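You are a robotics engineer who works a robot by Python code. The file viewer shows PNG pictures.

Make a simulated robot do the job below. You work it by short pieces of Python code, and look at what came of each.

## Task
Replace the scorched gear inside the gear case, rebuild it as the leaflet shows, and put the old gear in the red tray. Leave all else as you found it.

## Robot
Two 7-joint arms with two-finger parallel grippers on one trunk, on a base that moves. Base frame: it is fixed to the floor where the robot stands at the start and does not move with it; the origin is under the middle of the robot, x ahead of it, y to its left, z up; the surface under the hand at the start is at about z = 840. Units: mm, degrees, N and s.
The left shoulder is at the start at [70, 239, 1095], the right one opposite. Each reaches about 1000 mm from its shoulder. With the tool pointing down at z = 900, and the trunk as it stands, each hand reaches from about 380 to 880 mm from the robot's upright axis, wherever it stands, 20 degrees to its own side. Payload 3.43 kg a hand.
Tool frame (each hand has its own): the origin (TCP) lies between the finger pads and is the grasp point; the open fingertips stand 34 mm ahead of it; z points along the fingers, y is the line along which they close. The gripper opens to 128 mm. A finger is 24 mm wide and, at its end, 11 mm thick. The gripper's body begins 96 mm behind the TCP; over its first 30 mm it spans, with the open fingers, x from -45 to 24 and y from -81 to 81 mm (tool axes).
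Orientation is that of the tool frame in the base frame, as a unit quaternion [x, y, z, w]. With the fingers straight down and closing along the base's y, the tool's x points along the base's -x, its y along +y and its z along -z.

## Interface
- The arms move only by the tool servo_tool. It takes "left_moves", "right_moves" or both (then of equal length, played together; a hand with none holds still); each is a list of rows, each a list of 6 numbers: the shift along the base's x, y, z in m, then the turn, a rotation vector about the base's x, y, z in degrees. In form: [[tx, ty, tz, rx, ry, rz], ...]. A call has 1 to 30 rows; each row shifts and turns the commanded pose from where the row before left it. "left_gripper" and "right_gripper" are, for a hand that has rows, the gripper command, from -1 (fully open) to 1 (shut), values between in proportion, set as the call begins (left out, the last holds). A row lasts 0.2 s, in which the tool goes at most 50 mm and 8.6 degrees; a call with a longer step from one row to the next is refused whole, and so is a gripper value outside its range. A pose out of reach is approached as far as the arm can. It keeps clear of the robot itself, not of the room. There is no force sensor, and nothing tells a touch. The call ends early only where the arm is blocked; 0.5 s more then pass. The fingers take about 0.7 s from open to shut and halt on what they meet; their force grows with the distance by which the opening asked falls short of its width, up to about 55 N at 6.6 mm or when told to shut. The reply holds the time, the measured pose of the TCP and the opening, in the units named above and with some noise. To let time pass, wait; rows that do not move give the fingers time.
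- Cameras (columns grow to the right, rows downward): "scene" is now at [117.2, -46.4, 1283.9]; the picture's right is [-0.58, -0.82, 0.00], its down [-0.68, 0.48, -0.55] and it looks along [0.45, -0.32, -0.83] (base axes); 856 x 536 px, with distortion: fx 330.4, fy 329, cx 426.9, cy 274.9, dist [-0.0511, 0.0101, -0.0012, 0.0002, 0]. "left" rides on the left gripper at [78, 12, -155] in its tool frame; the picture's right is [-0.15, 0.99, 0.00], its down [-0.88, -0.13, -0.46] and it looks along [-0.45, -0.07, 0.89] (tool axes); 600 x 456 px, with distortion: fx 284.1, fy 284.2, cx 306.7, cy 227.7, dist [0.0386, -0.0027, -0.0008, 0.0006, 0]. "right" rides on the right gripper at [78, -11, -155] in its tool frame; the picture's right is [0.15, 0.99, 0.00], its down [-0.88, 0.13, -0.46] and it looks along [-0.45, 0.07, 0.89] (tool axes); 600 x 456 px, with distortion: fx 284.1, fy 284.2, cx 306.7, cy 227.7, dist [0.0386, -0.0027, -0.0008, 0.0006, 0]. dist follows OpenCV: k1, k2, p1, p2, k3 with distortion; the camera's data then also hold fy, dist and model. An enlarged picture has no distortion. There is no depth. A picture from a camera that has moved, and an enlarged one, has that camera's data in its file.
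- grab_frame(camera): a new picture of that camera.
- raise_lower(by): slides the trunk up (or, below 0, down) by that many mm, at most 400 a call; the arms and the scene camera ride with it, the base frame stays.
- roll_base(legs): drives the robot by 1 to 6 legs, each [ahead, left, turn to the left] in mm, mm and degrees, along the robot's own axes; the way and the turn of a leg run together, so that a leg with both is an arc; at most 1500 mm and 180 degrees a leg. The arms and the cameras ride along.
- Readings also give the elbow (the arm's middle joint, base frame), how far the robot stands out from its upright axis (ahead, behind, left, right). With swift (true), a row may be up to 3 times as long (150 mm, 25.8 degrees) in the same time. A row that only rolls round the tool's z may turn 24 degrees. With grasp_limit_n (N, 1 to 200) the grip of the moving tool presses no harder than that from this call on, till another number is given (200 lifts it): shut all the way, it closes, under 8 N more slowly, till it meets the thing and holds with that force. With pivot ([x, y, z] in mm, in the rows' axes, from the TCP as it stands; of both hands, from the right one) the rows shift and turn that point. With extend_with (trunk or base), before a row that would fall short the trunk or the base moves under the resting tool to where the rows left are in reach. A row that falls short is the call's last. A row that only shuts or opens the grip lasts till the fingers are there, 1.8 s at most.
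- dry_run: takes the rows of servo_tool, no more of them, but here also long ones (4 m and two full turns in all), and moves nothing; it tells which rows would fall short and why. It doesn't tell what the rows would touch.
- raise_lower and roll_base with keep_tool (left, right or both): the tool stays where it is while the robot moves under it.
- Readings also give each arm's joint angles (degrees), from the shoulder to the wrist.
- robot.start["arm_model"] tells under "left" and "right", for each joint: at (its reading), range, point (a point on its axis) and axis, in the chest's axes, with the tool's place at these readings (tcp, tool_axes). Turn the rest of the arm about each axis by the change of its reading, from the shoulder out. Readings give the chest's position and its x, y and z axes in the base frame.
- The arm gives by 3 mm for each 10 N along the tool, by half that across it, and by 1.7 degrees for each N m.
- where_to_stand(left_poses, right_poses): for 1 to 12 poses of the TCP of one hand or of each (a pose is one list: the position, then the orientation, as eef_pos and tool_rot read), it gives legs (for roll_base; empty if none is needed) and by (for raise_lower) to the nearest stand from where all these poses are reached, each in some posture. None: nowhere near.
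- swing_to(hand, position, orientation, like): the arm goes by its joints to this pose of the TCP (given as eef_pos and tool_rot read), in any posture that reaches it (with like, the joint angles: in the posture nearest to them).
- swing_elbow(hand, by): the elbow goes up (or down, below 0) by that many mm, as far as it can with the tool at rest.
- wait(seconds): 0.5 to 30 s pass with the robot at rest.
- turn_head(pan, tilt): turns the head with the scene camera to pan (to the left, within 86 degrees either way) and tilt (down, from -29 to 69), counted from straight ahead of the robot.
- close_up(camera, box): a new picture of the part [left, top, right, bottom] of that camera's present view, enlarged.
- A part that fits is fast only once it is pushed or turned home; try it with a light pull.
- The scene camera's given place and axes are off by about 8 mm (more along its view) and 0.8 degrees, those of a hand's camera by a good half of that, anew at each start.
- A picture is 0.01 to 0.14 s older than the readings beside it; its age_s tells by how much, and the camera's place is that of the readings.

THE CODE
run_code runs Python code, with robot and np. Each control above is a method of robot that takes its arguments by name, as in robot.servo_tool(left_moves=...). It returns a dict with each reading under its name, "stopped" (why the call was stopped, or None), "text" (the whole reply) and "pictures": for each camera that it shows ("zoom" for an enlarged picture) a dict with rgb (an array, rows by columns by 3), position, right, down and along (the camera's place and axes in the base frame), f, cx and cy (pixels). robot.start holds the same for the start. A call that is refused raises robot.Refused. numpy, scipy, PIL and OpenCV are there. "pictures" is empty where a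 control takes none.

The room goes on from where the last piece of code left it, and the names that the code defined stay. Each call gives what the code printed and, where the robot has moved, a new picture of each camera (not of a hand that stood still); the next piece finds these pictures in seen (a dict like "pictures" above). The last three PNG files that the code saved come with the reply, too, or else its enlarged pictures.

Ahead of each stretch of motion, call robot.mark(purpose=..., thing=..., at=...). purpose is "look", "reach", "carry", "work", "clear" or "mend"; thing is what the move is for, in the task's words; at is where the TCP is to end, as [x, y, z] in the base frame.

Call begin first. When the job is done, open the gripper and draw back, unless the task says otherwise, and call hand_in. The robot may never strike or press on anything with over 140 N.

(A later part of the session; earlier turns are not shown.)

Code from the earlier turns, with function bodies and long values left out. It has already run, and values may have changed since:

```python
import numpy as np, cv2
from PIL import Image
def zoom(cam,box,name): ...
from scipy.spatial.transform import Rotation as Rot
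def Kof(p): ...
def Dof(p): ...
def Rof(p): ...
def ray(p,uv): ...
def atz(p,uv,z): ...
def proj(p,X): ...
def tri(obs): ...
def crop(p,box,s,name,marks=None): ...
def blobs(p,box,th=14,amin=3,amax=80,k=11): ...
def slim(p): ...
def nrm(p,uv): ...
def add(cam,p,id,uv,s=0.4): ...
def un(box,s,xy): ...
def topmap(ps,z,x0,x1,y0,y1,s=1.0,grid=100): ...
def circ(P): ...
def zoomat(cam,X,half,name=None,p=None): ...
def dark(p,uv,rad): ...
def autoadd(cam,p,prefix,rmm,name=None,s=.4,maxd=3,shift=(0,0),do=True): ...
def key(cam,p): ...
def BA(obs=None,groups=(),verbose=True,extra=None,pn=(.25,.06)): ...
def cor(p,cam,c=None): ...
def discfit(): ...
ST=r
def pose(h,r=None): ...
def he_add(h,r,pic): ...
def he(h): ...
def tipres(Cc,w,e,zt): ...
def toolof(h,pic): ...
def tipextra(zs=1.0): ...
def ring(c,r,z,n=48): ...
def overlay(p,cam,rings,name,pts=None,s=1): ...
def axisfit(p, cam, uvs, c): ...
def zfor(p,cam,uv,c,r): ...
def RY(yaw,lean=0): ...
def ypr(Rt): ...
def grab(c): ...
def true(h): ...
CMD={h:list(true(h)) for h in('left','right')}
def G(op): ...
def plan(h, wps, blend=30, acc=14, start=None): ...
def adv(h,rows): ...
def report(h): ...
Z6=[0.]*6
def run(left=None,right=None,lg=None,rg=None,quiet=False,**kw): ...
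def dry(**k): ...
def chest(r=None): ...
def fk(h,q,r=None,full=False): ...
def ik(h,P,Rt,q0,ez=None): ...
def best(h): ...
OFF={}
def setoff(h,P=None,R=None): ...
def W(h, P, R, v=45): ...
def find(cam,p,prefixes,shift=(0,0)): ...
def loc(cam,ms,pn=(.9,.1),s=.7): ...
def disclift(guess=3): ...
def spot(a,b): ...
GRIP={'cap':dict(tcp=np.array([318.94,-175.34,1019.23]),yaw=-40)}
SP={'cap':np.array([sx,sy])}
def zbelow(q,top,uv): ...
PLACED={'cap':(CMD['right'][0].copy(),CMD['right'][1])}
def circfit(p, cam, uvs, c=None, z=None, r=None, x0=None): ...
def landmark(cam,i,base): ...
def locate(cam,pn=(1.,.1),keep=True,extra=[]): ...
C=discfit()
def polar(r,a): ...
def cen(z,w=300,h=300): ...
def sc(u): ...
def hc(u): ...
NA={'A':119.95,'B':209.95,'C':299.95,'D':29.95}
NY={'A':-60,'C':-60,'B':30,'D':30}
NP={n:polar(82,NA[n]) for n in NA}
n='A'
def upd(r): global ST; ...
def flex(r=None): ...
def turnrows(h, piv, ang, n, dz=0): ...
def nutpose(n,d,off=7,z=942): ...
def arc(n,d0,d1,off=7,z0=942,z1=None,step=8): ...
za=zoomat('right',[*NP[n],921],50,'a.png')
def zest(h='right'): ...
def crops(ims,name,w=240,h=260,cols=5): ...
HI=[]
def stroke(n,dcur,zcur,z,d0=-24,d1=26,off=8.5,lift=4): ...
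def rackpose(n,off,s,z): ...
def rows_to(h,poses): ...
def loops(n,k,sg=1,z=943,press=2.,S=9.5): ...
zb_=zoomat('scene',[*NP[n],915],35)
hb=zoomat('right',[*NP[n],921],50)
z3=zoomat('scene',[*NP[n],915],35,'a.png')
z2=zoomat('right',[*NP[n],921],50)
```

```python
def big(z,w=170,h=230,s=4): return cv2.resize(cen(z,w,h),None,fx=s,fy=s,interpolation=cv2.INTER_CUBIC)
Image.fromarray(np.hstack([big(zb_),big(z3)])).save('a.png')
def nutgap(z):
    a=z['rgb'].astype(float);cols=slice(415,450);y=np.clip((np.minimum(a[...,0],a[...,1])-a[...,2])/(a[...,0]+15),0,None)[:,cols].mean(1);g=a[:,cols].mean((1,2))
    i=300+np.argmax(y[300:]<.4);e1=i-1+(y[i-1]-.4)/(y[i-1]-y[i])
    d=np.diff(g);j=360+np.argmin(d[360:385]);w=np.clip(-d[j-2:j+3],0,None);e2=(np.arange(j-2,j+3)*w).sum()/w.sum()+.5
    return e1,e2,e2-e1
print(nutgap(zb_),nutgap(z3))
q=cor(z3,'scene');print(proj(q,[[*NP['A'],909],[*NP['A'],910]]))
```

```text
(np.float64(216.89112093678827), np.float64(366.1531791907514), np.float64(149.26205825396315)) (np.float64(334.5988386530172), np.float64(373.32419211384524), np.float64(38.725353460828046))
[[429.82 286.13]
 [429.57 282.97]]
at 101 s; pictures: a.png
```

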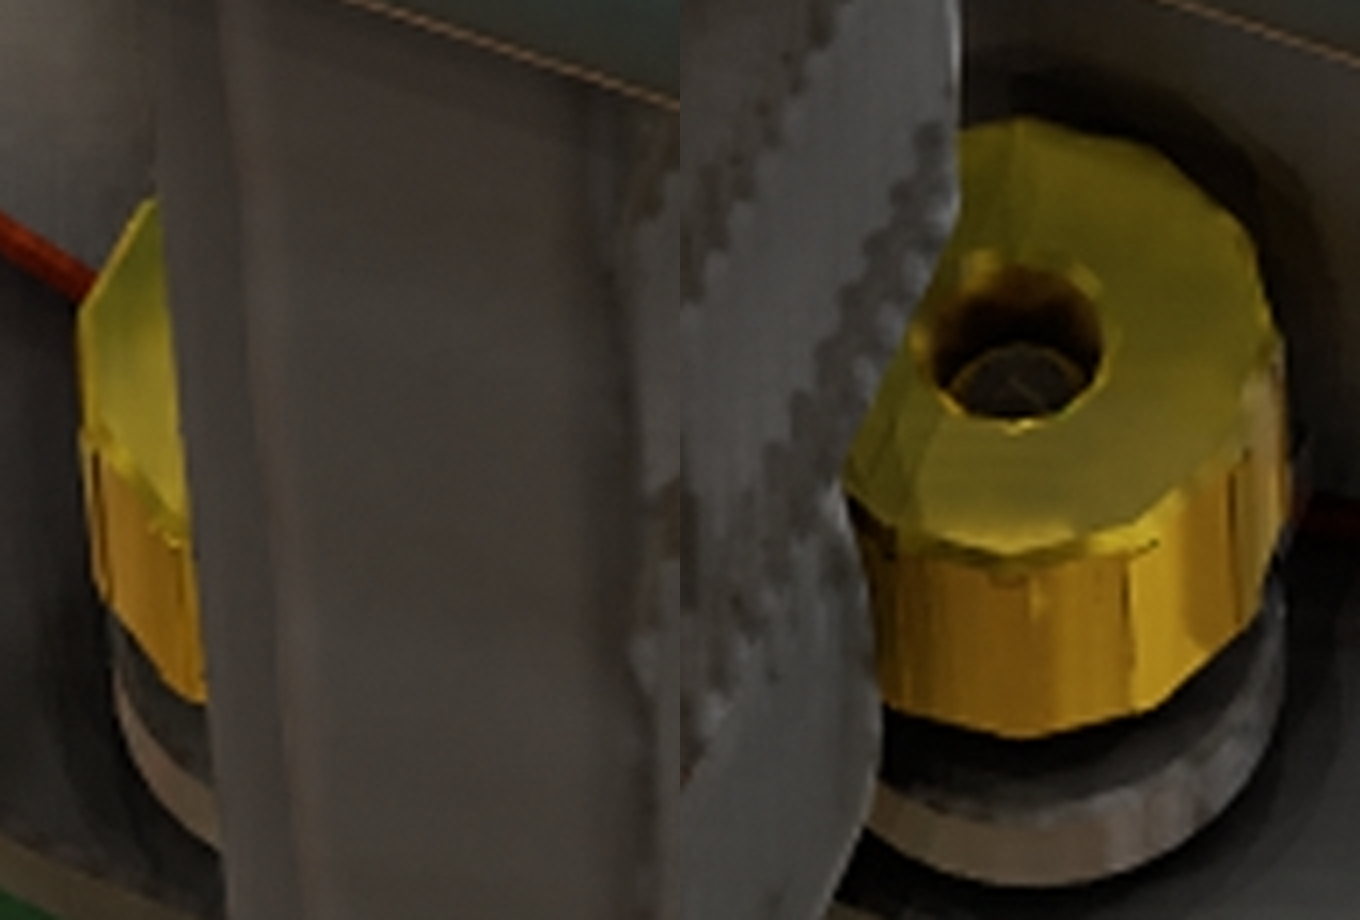

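```python
import os,glob
fs=sorted(glob.glob('*zoom*.png'),key=os.path.getmtime);print(len(fs),fs[-12:],os.listdir('.')[:10])
for f in fs[-120:]:
    a=np.array(Image.open(f).convert('RGB'))
    if a.shape[1]==856:
        c=a[315,432].astype(int)
        if c[0]>c[2]*2.5 and c[0]>60:
            g=nutgap({'rgb':a})
            if 25<g[2]<50: print(f,np.round(g,2))
```

```text
0 [] ['now.json', '.link', 't.png', '.new', 'a.png', '.mark', 'c.png', '.shown', 'printed.txt', 'pics']
at 101 s; pictures: none, as the robot has not moved
```

```python
fs=sorted(glob.glob('pics/*zoom*.png'),key=os.path.getmtime);print(len(fs),fs[-5:])
for f in fs[-150:]:
    a=np.array(Image.open(f).convert('RGB'))
    if a.shape[1]==856:
        c=a[315,432].astype(int)
        if c[0]>c[2]*2.5 and c[0]>60:
            g=nutgap({'rgb':a})
            if 25<g[2]<50: print(f,np.round(g,2))
```

```text
163 ['pics/305_zoom.png', 'pics/432_zoom.png', 'pics/149_zoom.png', 'pics/331_zoom.png', 'pics/123_zoom.png']
pics/370_zoom.png [339.83 373.46  33.63]
pics/474_zoom.png [337.28 373.77  36.49]
pics/292_zoom.png [348.19 373.78  25.59]
pics/050_zoom.png [350.47 384.79  34.32]
pics/309_zoom.png [339.66 372.81  33.15]
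pics/329_zoom.png [340.57 373.6   33.03]
pics/354_zoom.png [340.7 373.7  33. ]
pics/378_zoom.png [339.51 373.35  33.84]
pics/434_zoom.png [342.59 376.92  34.34]
pics/486_zoom.png [334.6  373.32  38.73]
pics/316_zoom.png [339.8  372.96  33.16]
pics/341_zoom.png [339.98 373.    33.02]
at 101 s; pictures: none, as the robot has not moved
```

```python
g0=38.73;RI=[]
robot.mark(purpose="work",thing="yellow nut",at=rackpose('A',24.5,-10,943)[0])
for k in range(3):
    r=run(right=loops('A',3),quiet=True)
    z3=zoomat('scene',[*NP[n],915],35);RI.append(z3);g=nutgap(z3);print(np.round(g,2),ST['time'])
    if g[2]-g0<1.2: break
    g0=g[2]
Image.fromarray(np.hstack([big(z,s=2) for z in RI])).save('a.png')
```

```text
[333.91 374.48  40.57] 104.6
[333.16 374.47  41.3 ] 108.7
at 109 s; pictures: scene, a.png
```

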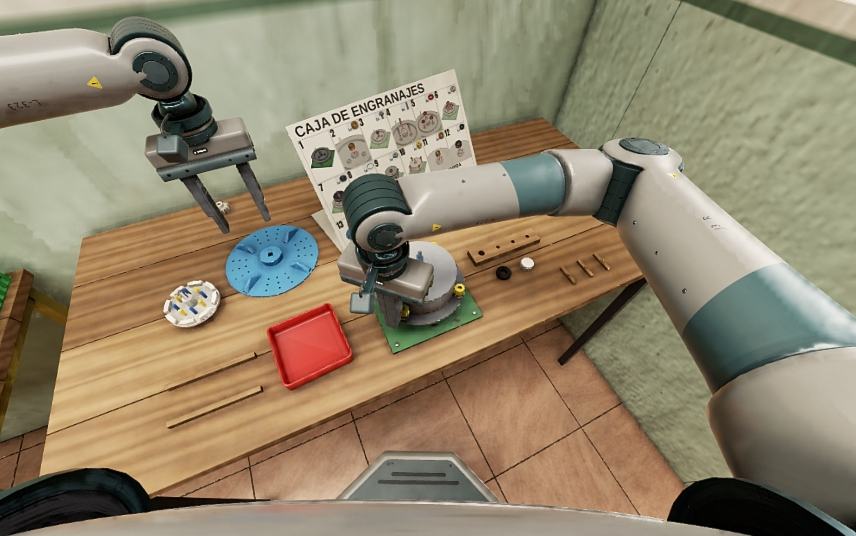

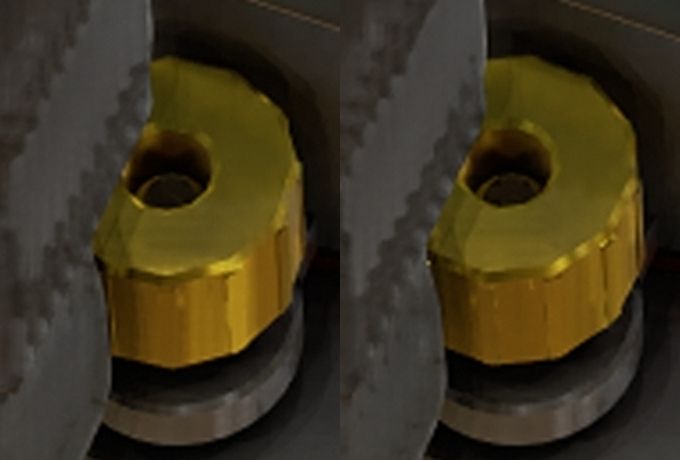

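```python
robot.mark(purpose="reach",thing="yellow nut",at=nutpose('A',-10,5.5,944.5)[0])
r=run(right=rows_to('right',[rackpose('A',25,-4,943),rackpose('A',24,0,944),nutpose('A',-3,15,944.5),nutpose('A',-7,8,944.5),nutpose('A',-10,5.5,944.5)]),rg=26)
robot.mark(purpose="work",thing="yellow nut",at=nutpose('A',6,5.5,949.5)[0])
r=run(right=[Z6],rg=0,quiet=True);z0=zest();h0=zoomat('right',[*NP[n],921],50)
r=run(right=arc('A',-10,6,5.5,944.5,949.5,step=6));print('rise',zest()-z0);flex()
z3=zoomat('scene',[*NP[n],915],35,'a.png');z2=zoomat('right',[*NP[n],921],50)
Image.fromarray(np.hstack([h0['rgb'],z2['rgb']])).save('b.png')
```

```text
t 110.1 chest z 1265.6
right at [276.22 -98.54 944.36] ypr [-69.85   0.11  -0.47] err [0.9  1.53 0.36] [-0.01  0.53  0.25] read-true [0.48 0.04 0.84] open 26.0 j [76.9, 11.8, -90.2, 118.6, -102.6, 93.8, -44.1]
t 111.8 chest z 1265.4
right at [273.83 -98.82 945.93] ypr [-54.09  -0.04  -0.17] err [-0.14  1.97 -3.07] [-0.08  0.16  0.01] read-true [ 0.87 -2.68 -1.43] open 18.3 j [78.0, 12.1, -91.4, 119.3, -102.3, 92.5, -59.2]
rise 0.07640822434780148
chest [-64.6, 144.5, 1265.4] [0.0044, -0.002, 1.0] scene cam [  34.7   61.2 1457.5] elbow [108.5, -393.4, 1176.3] left [553.0, 35.6, 1049.1]
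at 112 s; pictures: scene, right, a.png, b.png
```

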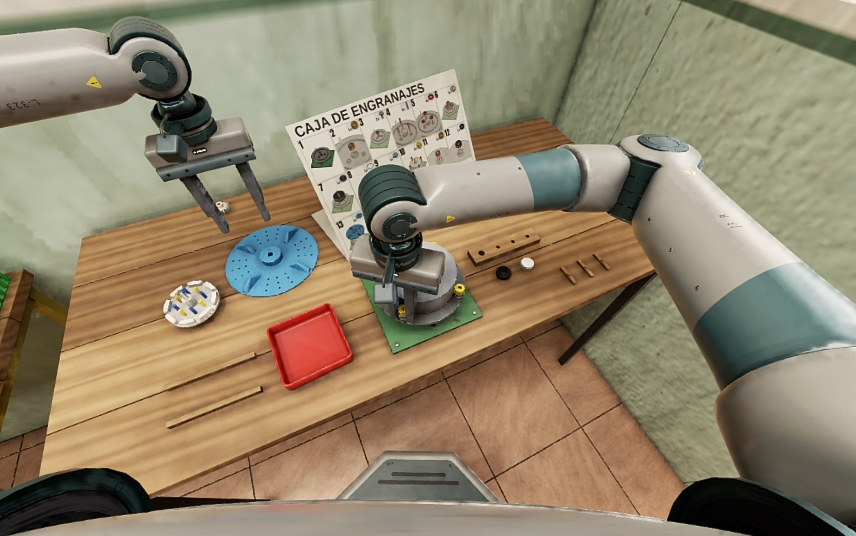

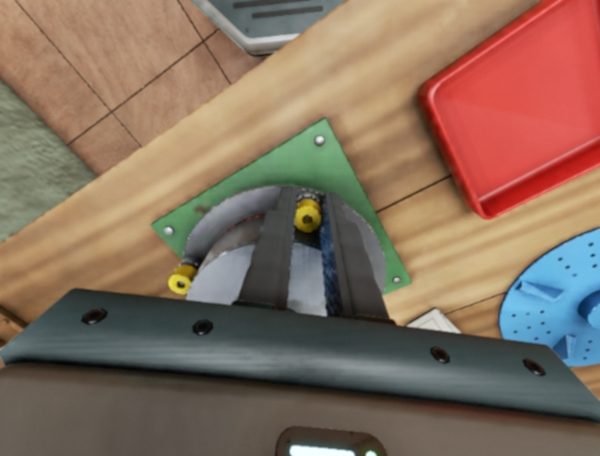

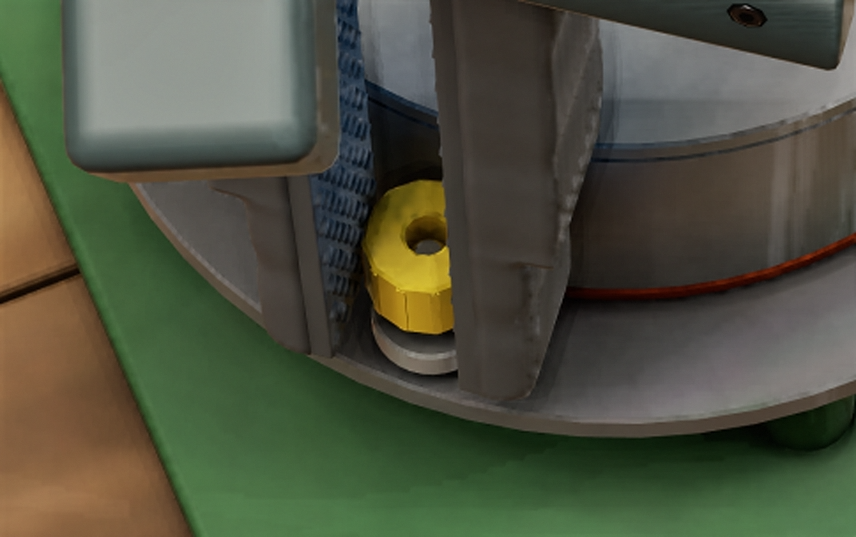

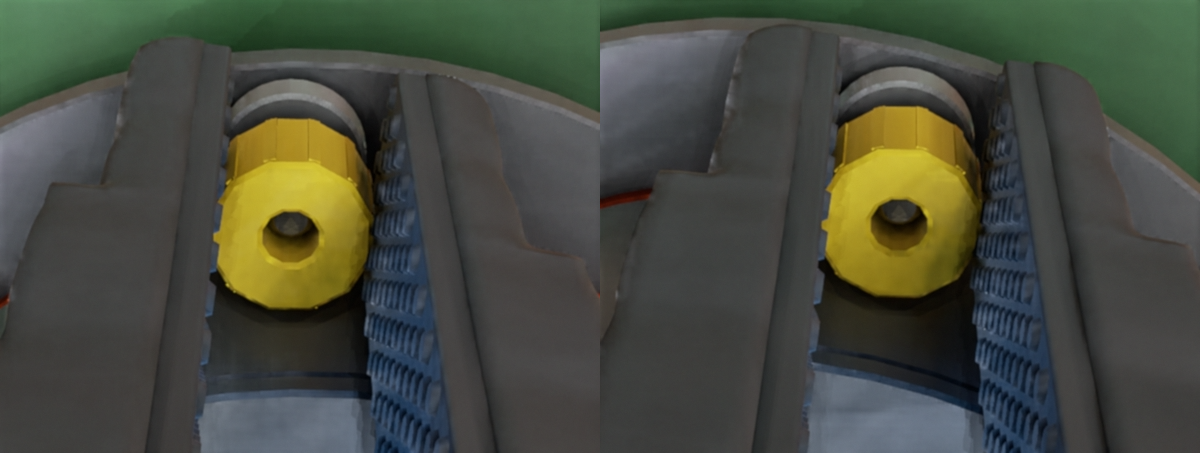

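```python
def loops(n,k,sg=1,z=943,press=3.,S=11.,fr=23.6):
    on=21.1-press;ps=[]
    for i in range(k):
        ps+=[rackpose(n,on,-S*sg,z),rackpose(n,on,0,z),rackpose(n,on,S*sg,z),rackpose(n,fr+.6,S*sg,z),rackpose(n,fr,-1*sg,z),rackpose(n,fr-.3,-S*sg,z)]
    return rows_to('right',ps)
def gapA():
    zs=[zoomat('scene',[*NP['A'],915],35) for i in range(2)];return np.mean([nutgap(z)[2] for z in zs]),zs[0]
robot.mark(purpose="work",thing="yellow nut",at=rackpose('A',24,-11,944)[0])
r=run(right=rows_to('right',[nutpose('A',4,8,945),nutpose('A',2,17,944),rackpose('A',25,0,944)]),rg=24,quiet=True)
r=run(right=rows_to('right',[rackpose('A',24.5,-6,944),rackpose('A',23.5,-11,944)]),rg=0,quiet=True)
g0,z=gapA();print(g0);RI=[z]
r=run(right=loops('A',5,z=944));g1,z=gapA();RI.append(z);print(g1,(g1-g0)/3.16)
Image.fromarray(np.hstack([big(z,s=3) for z in RI])).save('a.png')
```

```text
41.67097906943607
t 120.2 chest z 1265.2
right at [277.55 -78.55 944.46] ypr [-60.02   0.15  -0.19] err [2.46 1.01 0.96] [0.08 0.29 0.08] read-true [ 0.45 -0.75 -1.06] open 0.4 j [77.2, 9.4, -91.1, 118.7, -102.7, 93.4, -51.3]
45.300554462332514 1.1485998078786208
at 120 s; pictures: scene, right, a.png
```

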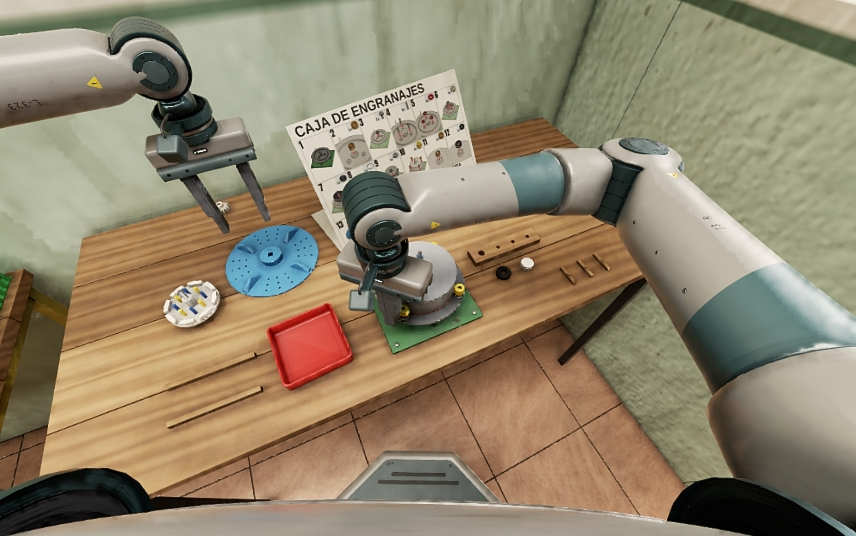

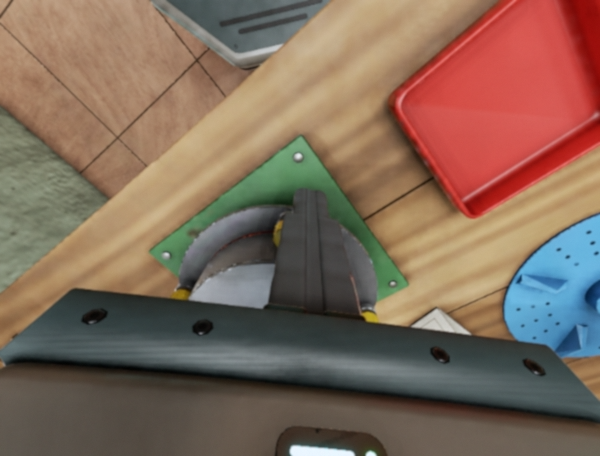

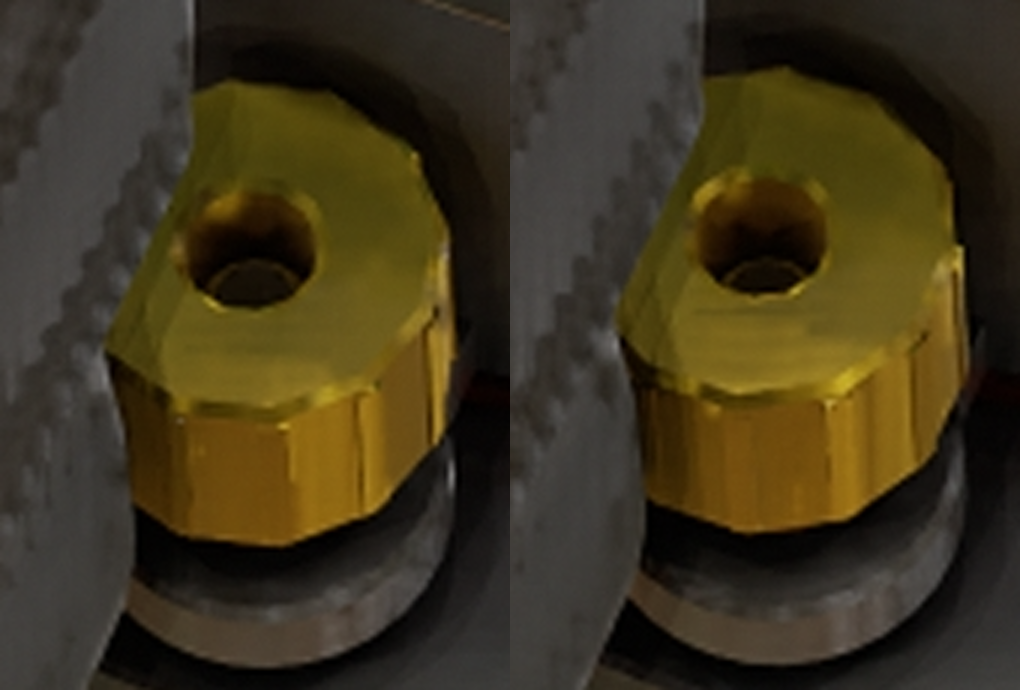

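```python
def nutgap(z):
    a=z['rgb'].astype(float);cols=slice(417,449);y=np.clip((np.minimum(a[...,0],a[...,1])-a[...,2])/(a[...,0]+15),0,None)[:,cols].mean(1);g=a[:,cols].mean((1,2))
    i=275+np.argmax(y[275:]<.4);e1=i-1+(y[i-1]-.4)/(y[i-1]-y[i])
    d=np.diff(g);j=360+np.argmin(d[360:385]);w=np.clip(-d[j-2:j+3],0,None);e2=(np.arange(j-2,j+3)*w).sum()/w.sum()+.5
    return e1,e2,e2-e1
robot.mark(purpose="work",thing="yellow nut",at=rackpose('A',24,-11,946)[0])
RI=[];g0=g1
for k in range(4):
    r=run(right=loops('A',5,z=941+(g0-33)/3.16),quiet=True);g1,z=gapA();RI.append(z);print('total %.2f step %.2f'%((g1-33.05)/3.16,(g1-g0)/3.16),ST['time'],ST['stopped'])
    st=(g1-g0)/3.16;g0=g1
    if st<.6 or st>3: break
Image.fromarray(np.hstack([big(z,s=2) for z in RI])).save('a.png')
```

```text
total 4.56 step 0.68 126.6 None
total 4.41 step -0.15 133.1 None
at 133 s; pictures: scene, a.png
```

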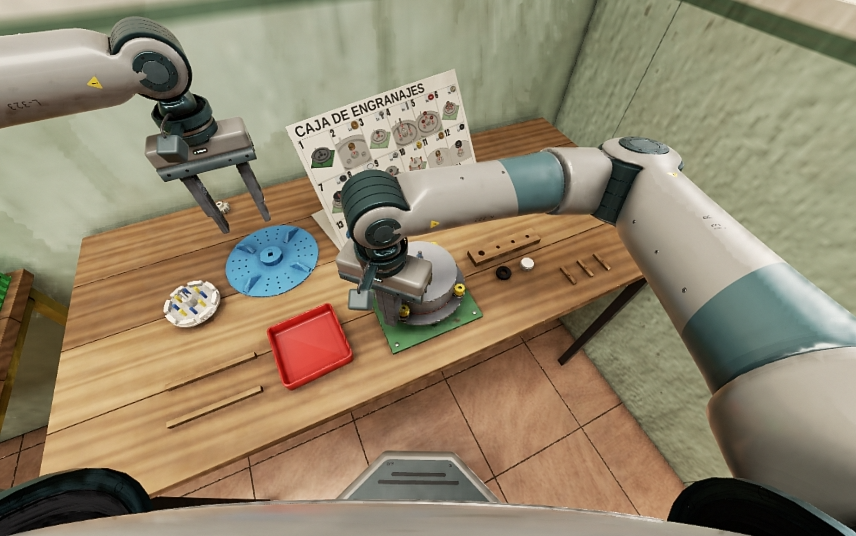

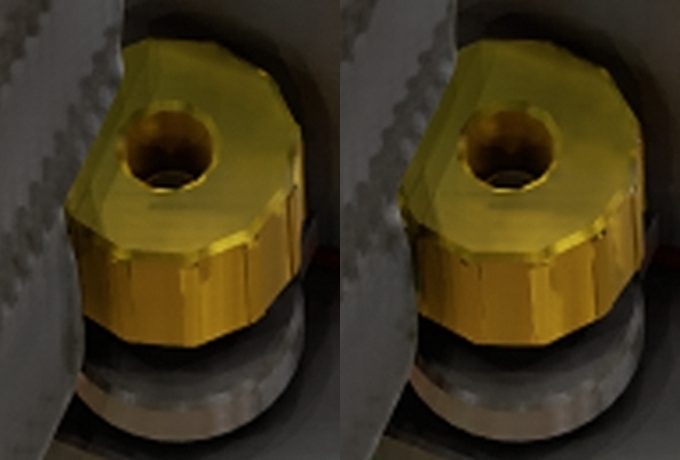

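```python
robot.mark(purpose="reach",thing="yellow nut",at=nutpose('A',-8,5.5,947.5)[0])
r=run(right=rows_to('right',[rackpose('A',25,-4,946),rackpose('A',24,0,947),nutpose('A',-3,15,947.5),nutpose('A',-6,8,947.5),nutpose('A',-8,5.5,947.5)]),rg=26)
robot.mark(purpose="work",thing="yellow nut",at=nutpose('A',0,5.5,952.5)[0])
r=run(right=[Z6],rg=0,quiet=True);z0=zest();h0=zoomat('right',[*NP[n],925],50)
r=run(right=arc('A',-8,0,5.5,947.5,952.5,step=3));print('rise',zest()-z0);flex()
z3=zoomat('scene',[*NP[n],915],35,'a.png');z2=zoomat('right',[*NP[n],925],50)
Image.fromarray(np.hstack([h0['rgb'],z2['rgb']])).save('b.png')
```

```text
t 134.7 chest z 1265.2
right at [278.62 -98.93 946.57] ypr [-68.09  -0.22  -0.17] err [ 3.49  1.21 -0.43] [-0.22  0.12  0.01] read-true [-0.62  0.43 -0.27] open 25.8 j [77.2, 11.8, -90.2, 118.7, -102.7, 93.9, -45.8]
t 136.4 chest z 1266.3
right at [ 275.16 -100.05  952.11] ypr [-60.26   0.07  -0.5 ] err [0.72 0.42 0.11] [-0.14  0.52 -0.16] read-true [-0.36  1.05 -0.21] open 17.1 j [78.1, 11.8, -90.4, 118.8, -101.5, 93.6, -53.2]
rise 4.8243752783573655
chest [-65.3, 145.2, 1266.3] [0.0036, -0.0016, 1.0] scene cam [  33.6   61.7 1457.8] elbow [113.6, -392.4, 1176.9] left [552.5, 35.8, 1049.3]
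at 136 s; pictures: scene, right, a.png, b.png
```

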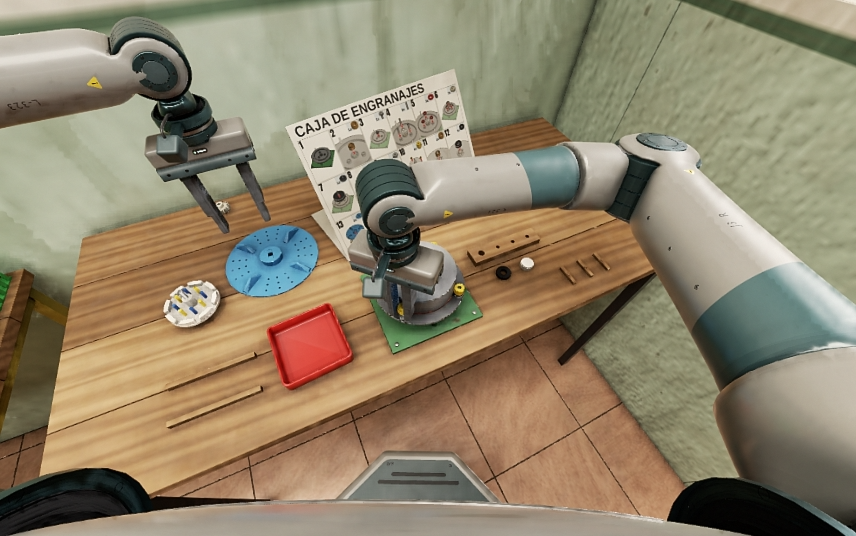

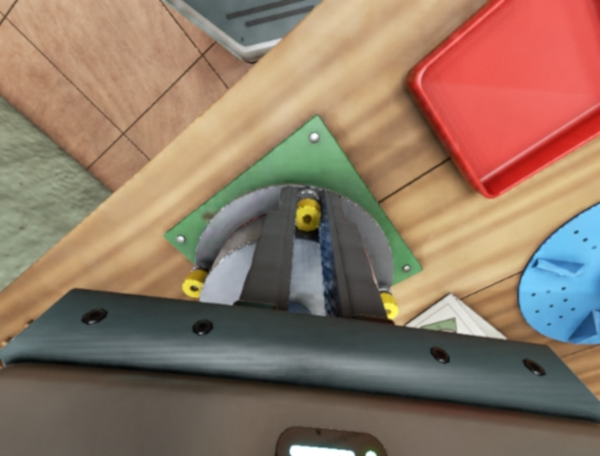

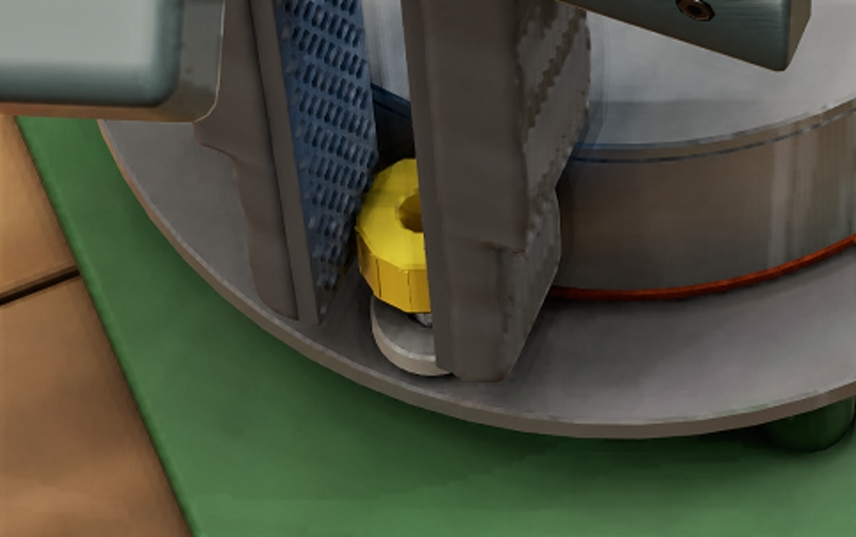

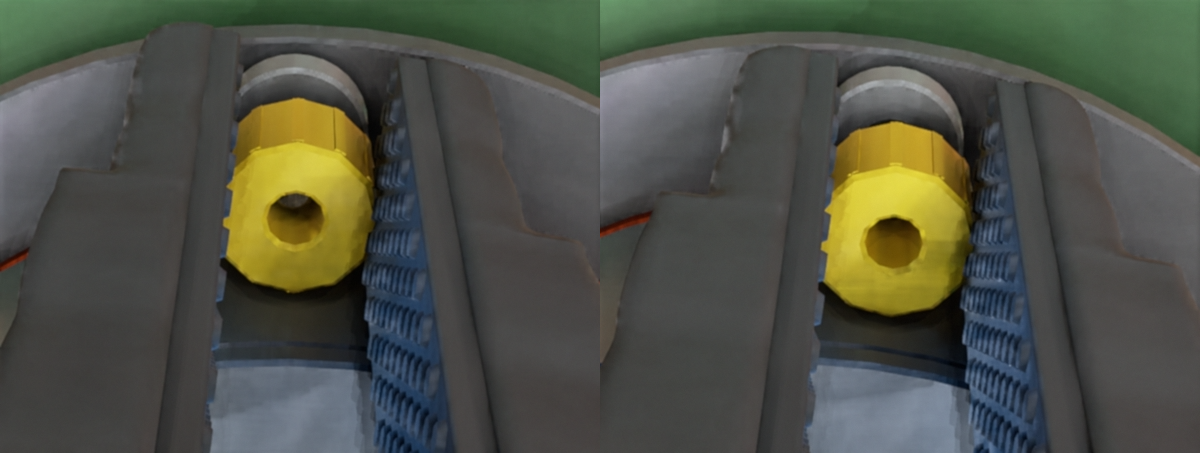

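```python
p,Rt=locate('right')
GRIP['A']=dict(tcp=p,R=Rt,cmd=(CMD['right'][0].copy(),CMD['right'][1]),img=z2)
print('nut top',atz(cor(z2,'right'),(293,241),930.3))
for n_,b in zip('ACBD',[148,194,240,286]): SP[n_]=spot(-92,b)
sx,sy=SP['A']
OFF['right']=(np.array([.7,.3,.5]),Rot.from_rotvec([0.05,0.2,0],degrees=True))
rr=plan('right',[(CMD['right'][0]+[0,0,22],None,10),(CMD['right'][0]+[0,0,48],None,25),W('right',[sx+10,sy+40,990],RY(-60)),W('right',[sx,sy,940],RY(-60)),W('right',[sx,sy,888],RY(-60),22)],blend=[2,13,35,22])
if dry(right=rr):
    robot.mark(purpose="carry",thing="yellow nut",at=[sx,sy,882])
    r=run(right=rr)
    locate('scene')
    z3=zoomat('scene',[*NP['A'],908],30,'a.png');z4=zoomat('scene',[sx,sy,850],35,'b.png');z5=zoomat('right',[*NP['B'],910],50,'c.png')
```

```text
right [('boltA', [-1.6, -0.4]), ('boltB', [-1.6, -0.3]), ('boltD', [-1.3, -0.6])]
loc right 3 [ 1.25  0.32  0.2  -0.02  0.04  0.04] med res 0.22
  tool [276.5  -99.54 952.09] [-60.27   0.06  -0.45] off [2.06 0.94 0.09] [-0.12  0.47 -0.17]
nut top [ 278.64 -104.24  930.3 ]
every row is in reach
t 139.7 chest z 1261.3
right at [ 193.74 -295.13  887.29] ypr [-60.2    0.01   0.03] err [ 1.96  0.55 -0.21] [ 0.08  0.18 -0.2 ] read-true [ 0.26 -0.87 -0.39] open 17.1 j [72.7, 40.5, -91.3, 120.9, -108.1, 86.0, -79.0]
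scene [('boltA', [-0.2, -0.8]), ('boltB', [-0.3, -0.7]), ('boltD', [-0.1, -0.8])]
loc scene 3 [ 0.05  0.17 -0.03 -0.03  0.01 -0.  ] med res 0.18
at 140 s; pictures: scene, right, a.png, b.png, c.png
```

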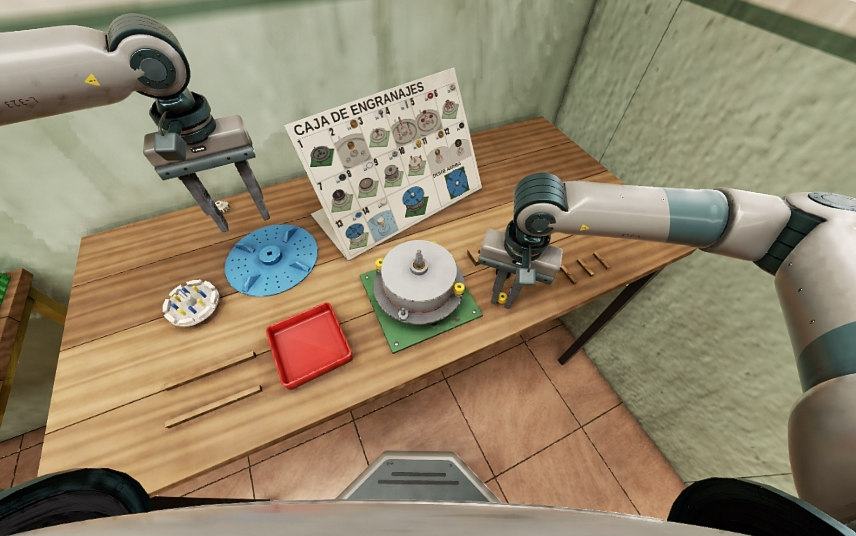

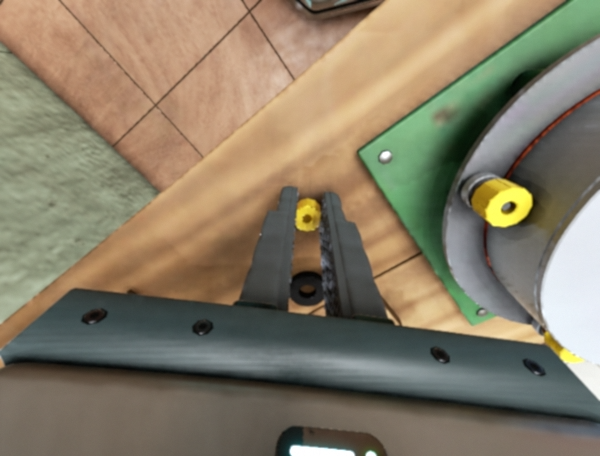

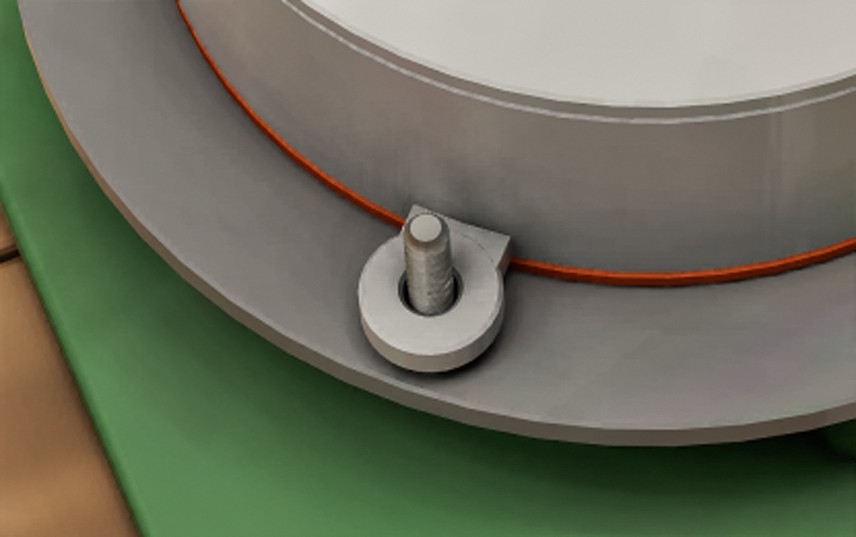

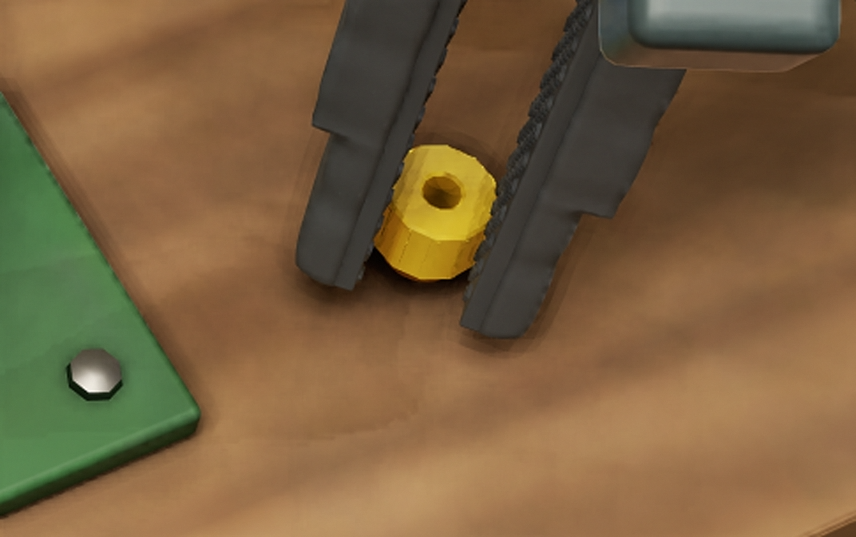

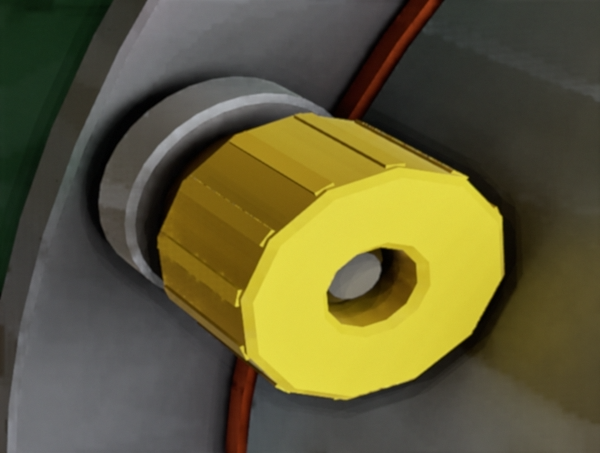

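```python
ZLUG=z3
circfit(z3,'scene',[(359,293),(503,293),(431,356),(380,337),(483,337),(378,250)],c=NP['A'],x0=902)
circfit(z3,'scene',[(399,289),(462,289),(431,316),(408,308),(453,308)],c=NP['A'],x0=902)
print('stud',atz(cor(z3,'scene'),(426,227),918.4),zfor(z3,'scene',(433,373),NP['A'],9.2),'B',atz(cor(z5,'right'),(372,285),921),NP['B'])
print(zfor(z3,'scene',(640,431),C,91.8),zfor(z3,'scene',(640,446),C,91.8),zfor(z3,'scene',(640,272),C,71.4),zfor(z3,'scene',(640,122),C,71.4))
```

```text
c [ 278.29 -104.74] z 901.31 r 9.43 res 0.28
c [ 278.29 -104.74] z 902.30 r 4.11 res 0.14
stud [ 278.34 -104.98  918.4 ] 896.1761053093602 B [ 247.58 -217.62  921.  ] [ 248.18 -216.73]
891.188572079165 886.8313986320022 897.089847724448 936.2428023512314
at 140 s; pictures: none, as the robot has not moved
```

```python
robot.mark(purpose="carry",thing="yellow nut",at=[sx,sy,882])
r=run(right=[[0,0,-.003,0,0,0],[0,0,-.0022,0,0,0]])
PLACED['A']=(CMD['right'][0].copy(),CMD['right'][1])
z4=zoomat('scene',[sx,sy,850],35)
robot.mark(purpose="clear",thing="yellow nut",at=[sx,sy,950])
r=run(right=[Z6],rg=27,quiet=True)
n='C';OFF['right']=(np.array([1.2,.4,.4]),Rot.from_rotvec([0.05,0.2,0],degrees=True))
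P,R=nutpose(n,-18,8.5,964)
rr=plan('right',[(CMD['right'][0]+[0,0,35],None,18),(CMD['right'][0]+[5,0,110],None),W('right',[P[0],P[1]-5,1000],R),W('right',P,R,18)],blend=[5,40,16])
if dry(right=rr):
    robot.mark(purpose="reach",thing="yellow nut",at=nutpose(n,-18,8.5,942)[0])
    r=run(right=rr)
    p,Rt=locate('right')
    z2=zoomat('right',[*NP[n],921],55);overlay(z2,'right',[ring(NP[n],9.5,921),ring(NP[n],3.3,921)],'a.png')
    z5=zoomat('scene',[sx,sy,850],35);Image.fromarray(np.hstack([cen(z4),cen(z5)])).save('b.png');z3=zoomat('scene',[*NP[n],921],40,'c.png')
```

```text
t 140.4 chest z 1261.3
right at [ 193.42 -295.2   883.78] ypr [-60.18   0.01  -0.04] err [1.64 0.48 1.48] [ 0.04  0.24 -0.18] read-true [ 0.48  0.5  -1.08] open 17.1 j [72.2, 40.5, -91.5, 120.6, -108.6, 85.7, -79.2]
every row is in reach
t 143.6 chest z 1265.4
right at [ 364.26 -253.44  965.48] ypr [-77.9   -0.07  -0.12] err [3.53 2.12 1.88] [-0.05  0.31  0.1 ] read-true [-0.36 -0.46 -1.68] open 27.0 j [80.4, 18.9, -86.5, 96.6, -99.3, 91.4, -65.1]
right [('boltC', [0.5, 0.1]), ('boltD', [1.0, -0.9]), ('hole0', [0.4, -0.3]), ('hole1', [0.3, -0.3]), ('hole2', [0.3, -0.3])]
loc right 5 [-0.31  0.09  0.71 -0.03 -0.04 -0.02] med res 0.21
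  tool [ 364.03 -254.06  964.94] [-77.9   -0.12  -0.16] off [3.3  1.5  1.34] [-0.1   0.34  0.1 ]
at 144 s; pictures: scene, right, a.png, b.png, c.png
```

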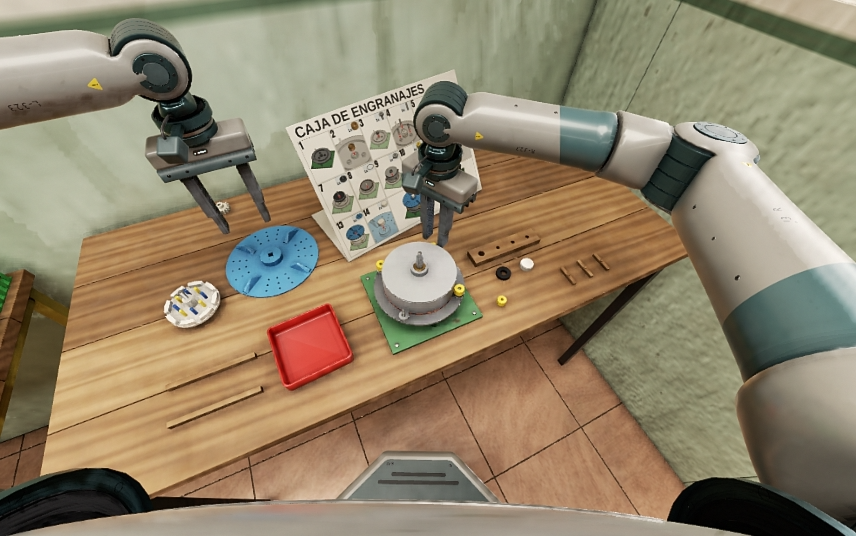

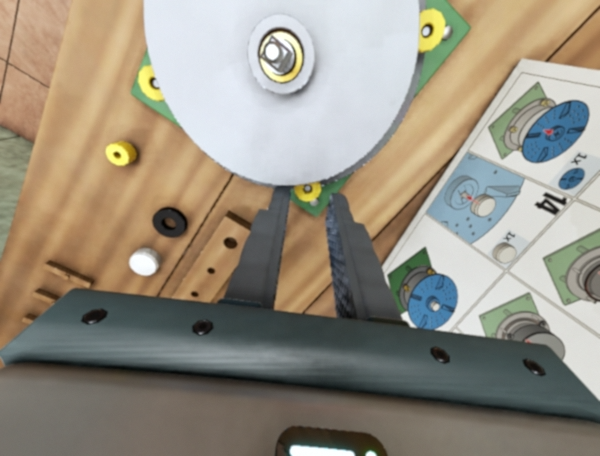

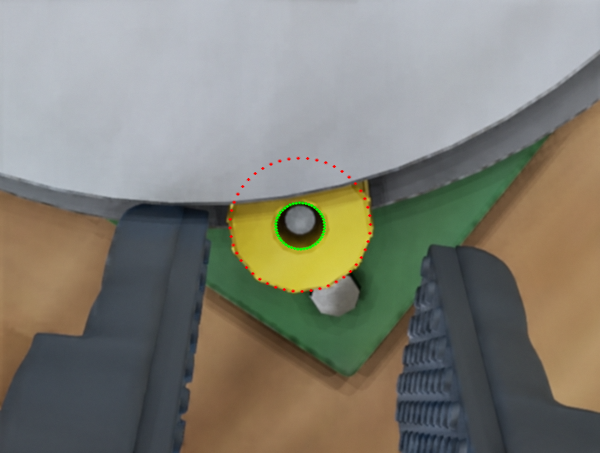

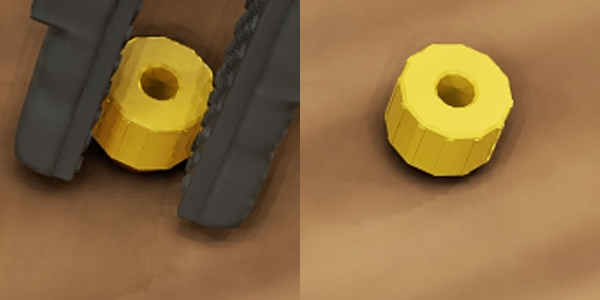

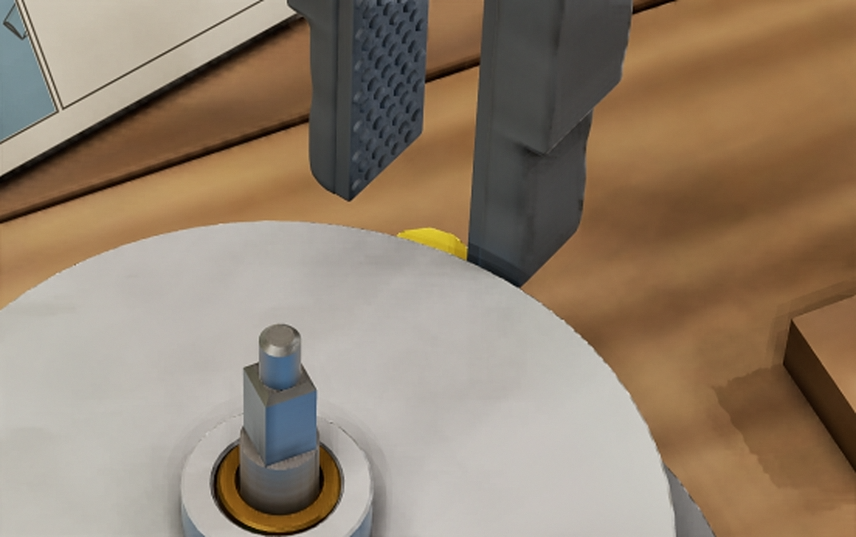

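```python
setoff('right')
def yel(a):
    a=a.astype(float);return np.clip((np.minimum(a[...,0],a[...,1])-a[...,2])/(a[...,0]+15),0,None)*(a[...,1]>.78*a[...,0])
def riseC():
    z=zoomat('scene',[*NP['C'],921],35);y=yel(z['rgb'])[180:300,413:443];k=abs(np.diff(proj(cor(z,'scene'),[[*NP['C'],921],[*NP['C'],922]])[:,1])[0])
    return np.clip((y-.4)/.2,0,1).sum(0).mean()/k,z
c0,zc0=riseC()
def loops(n,k,sg=1,z=943,press=3.,S=11.,fr=23.6,z1=None):
    on=21.1-press;ps=[];z1=z if z1 is None else z1
    for zz in np.linspace(z,z1,k):
        ps+=[rackpose(n,on,-S*sg,zz),rackpose(n,on,0,zz),rackpose(n,on,S*sg,zz),rackpose(n,fr+.6,S*sg,zz),rackpose(n,fr,-1*sg,zz),rackpose(n,fr-.3,-S*sg,zz)]
    return rows_to('right',ps)
def loosen(n,gap=7,S=14):
    robot.mark(purpose="reach",thing="yellow nut",at=nutpose(n,-18,8,942)[0])
    run(right=plan('right',[W('right',*nutpose(n,-18,8,942),12)]),rg=25)
    robot.mark(purpose="work",thing="yellow nut",at=nutpose(n,20,8,942)[0])
    run(right=[Z6],rg=0,quiet=True);h0=zoomat('right',[*NP[n],921],50)
    run(right=arc(n,-18,20,8,942,942,step=6.5));h1=zoomat('right',[*NP[n],921],50)
    Image.fromarray(np.hstack([h0['rgb'],h1['rgb']])).save('b.png')
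def torack(n,d,gap=7,S=14,sg=1,z=943):
    robot.mark(purpose="work",thing="yellow nut",at=rackpose(n,23.5,-S*sg,z)[0])
    run(right=rows_to('right',[nutpose(n,d*.7,10,z),nutpose(n,d*.35,18,z),rackpose(n,25,0,z)]),rg=24,quiet=True)
    run(right=rows_to('right',[rackpose(n,24.5,-S/2*sg,z),rackpose(n,23.5,-S*sg,z)]),rg=gap)
loosen('C')
```

```text
off right [3.3  1.5  1.34] [-0.1   0.34  0.1 ]
t 144.6 chest z 1265.4
right at [ 361.38 -257.41  941.04] ypr [-77.89   0.29   0.15] err [ 2.85 -1.25  0.38] [0.22 0.25 0.21] read-true [-0.98  0.91 -1.14] open 25.0 j [78.5, 19.4, -87.4, 96.3, -101.0, 89.6, -65.7]
t 146.9 chest z 1267.9
right at [ 366.8  -252.52  940.23] ypr [-40.3    0.03   0.32] err [ 3.8   0.97 -0.43] [ 0.16  0.15 -0.2 ] read-true [ 0.4  -0.38  0.47] open 17.2 j [80.2, 18.7, -89.6, 95.6, -99.8, 87.6, -103.0]
at 147 s; pictures: scene, right, b.png
```

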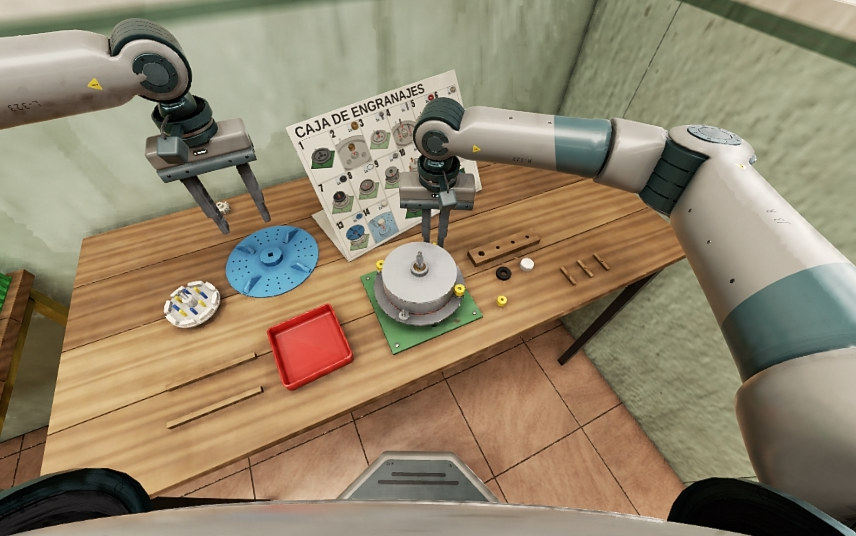

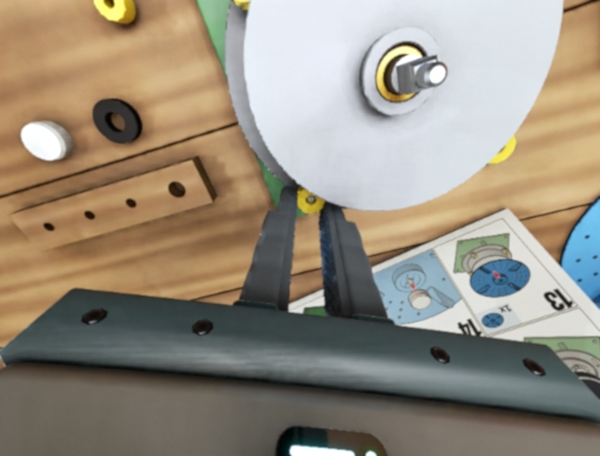

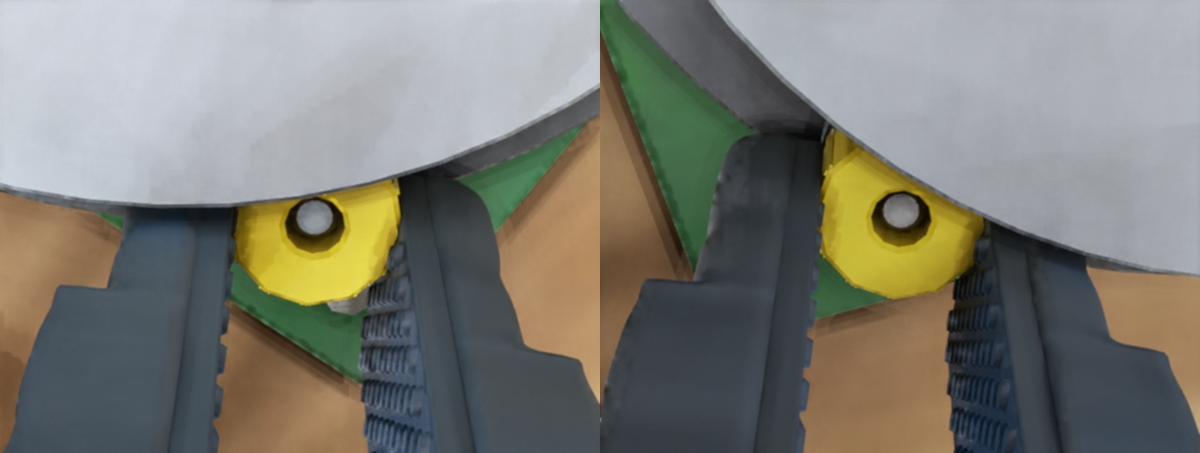

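```python
OFF['right']=(np.array([3.2,.6,.4]),OFF['right'][1])
torack('C',20)
p,Rt=locate('right');setoff('right')
c1,z=riseC();print('rise',c1-c0);RI=[zc0,z]
r=run(right=loops('C',5,S=14));c2,z=riseC();RI.append(z);print('rise',c2-c0)
Image.fromarray(np.hstack([big(z,200,200,2) for z in RI])).save('a.png');z2=zoomat('right',[*NP['C'],921],50,'b.png')
```

```text
t 148.8 chest z 1266.5
right at [ 359.9  -272.53  942.01] ypr [-60.12  -0.17   0.37] err [ 3.33  2.26 -0.59] [-0.06 -0.07 -0.02] read-true [-0.1  -0.37 -0.61] open 6.1 j [79.6, 20.8, -88.4, 95.8, -100.4, 88.4, -85.2]
right [('boltB', [0.4, -0.9]), ('hole0', [1.1, -1.2]), ('hole1', [1.2, -1.5]), ('hole2', [1.4, -1.6]), ('hole3', [1.6, -1.7])]
loc right 5 [-0.24  0.94 -0.66 -0.12 -0.1   0.06] med res 0.28
  tool [ 360.   -273.53  943.19] [-60.22  -0.3    0.33] off [3.43 1.26 0.59] [-0.19 -0.1  -0.12]
off right [3.43 1.26 0.59] [-0.19 -0.1  -0.12]
rise 0.08738961066753514
t 155.5 chest z 1266.5
right at [ 360.34 -273.15  943.88] ypr [-59.77   0.16   0.  ] err [4.1  2.13 1.47] [-0.05 -0.02  0.1 ] read-true [-1.04 -1.45 -1.18] open 6.1 j [79.7, 20.8, -88.4, 95.5, -99.9, 88.7, -85.9]
rise 1.2645659377494622
at 155 s; pictures: scene, right, a.png, b.png
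```

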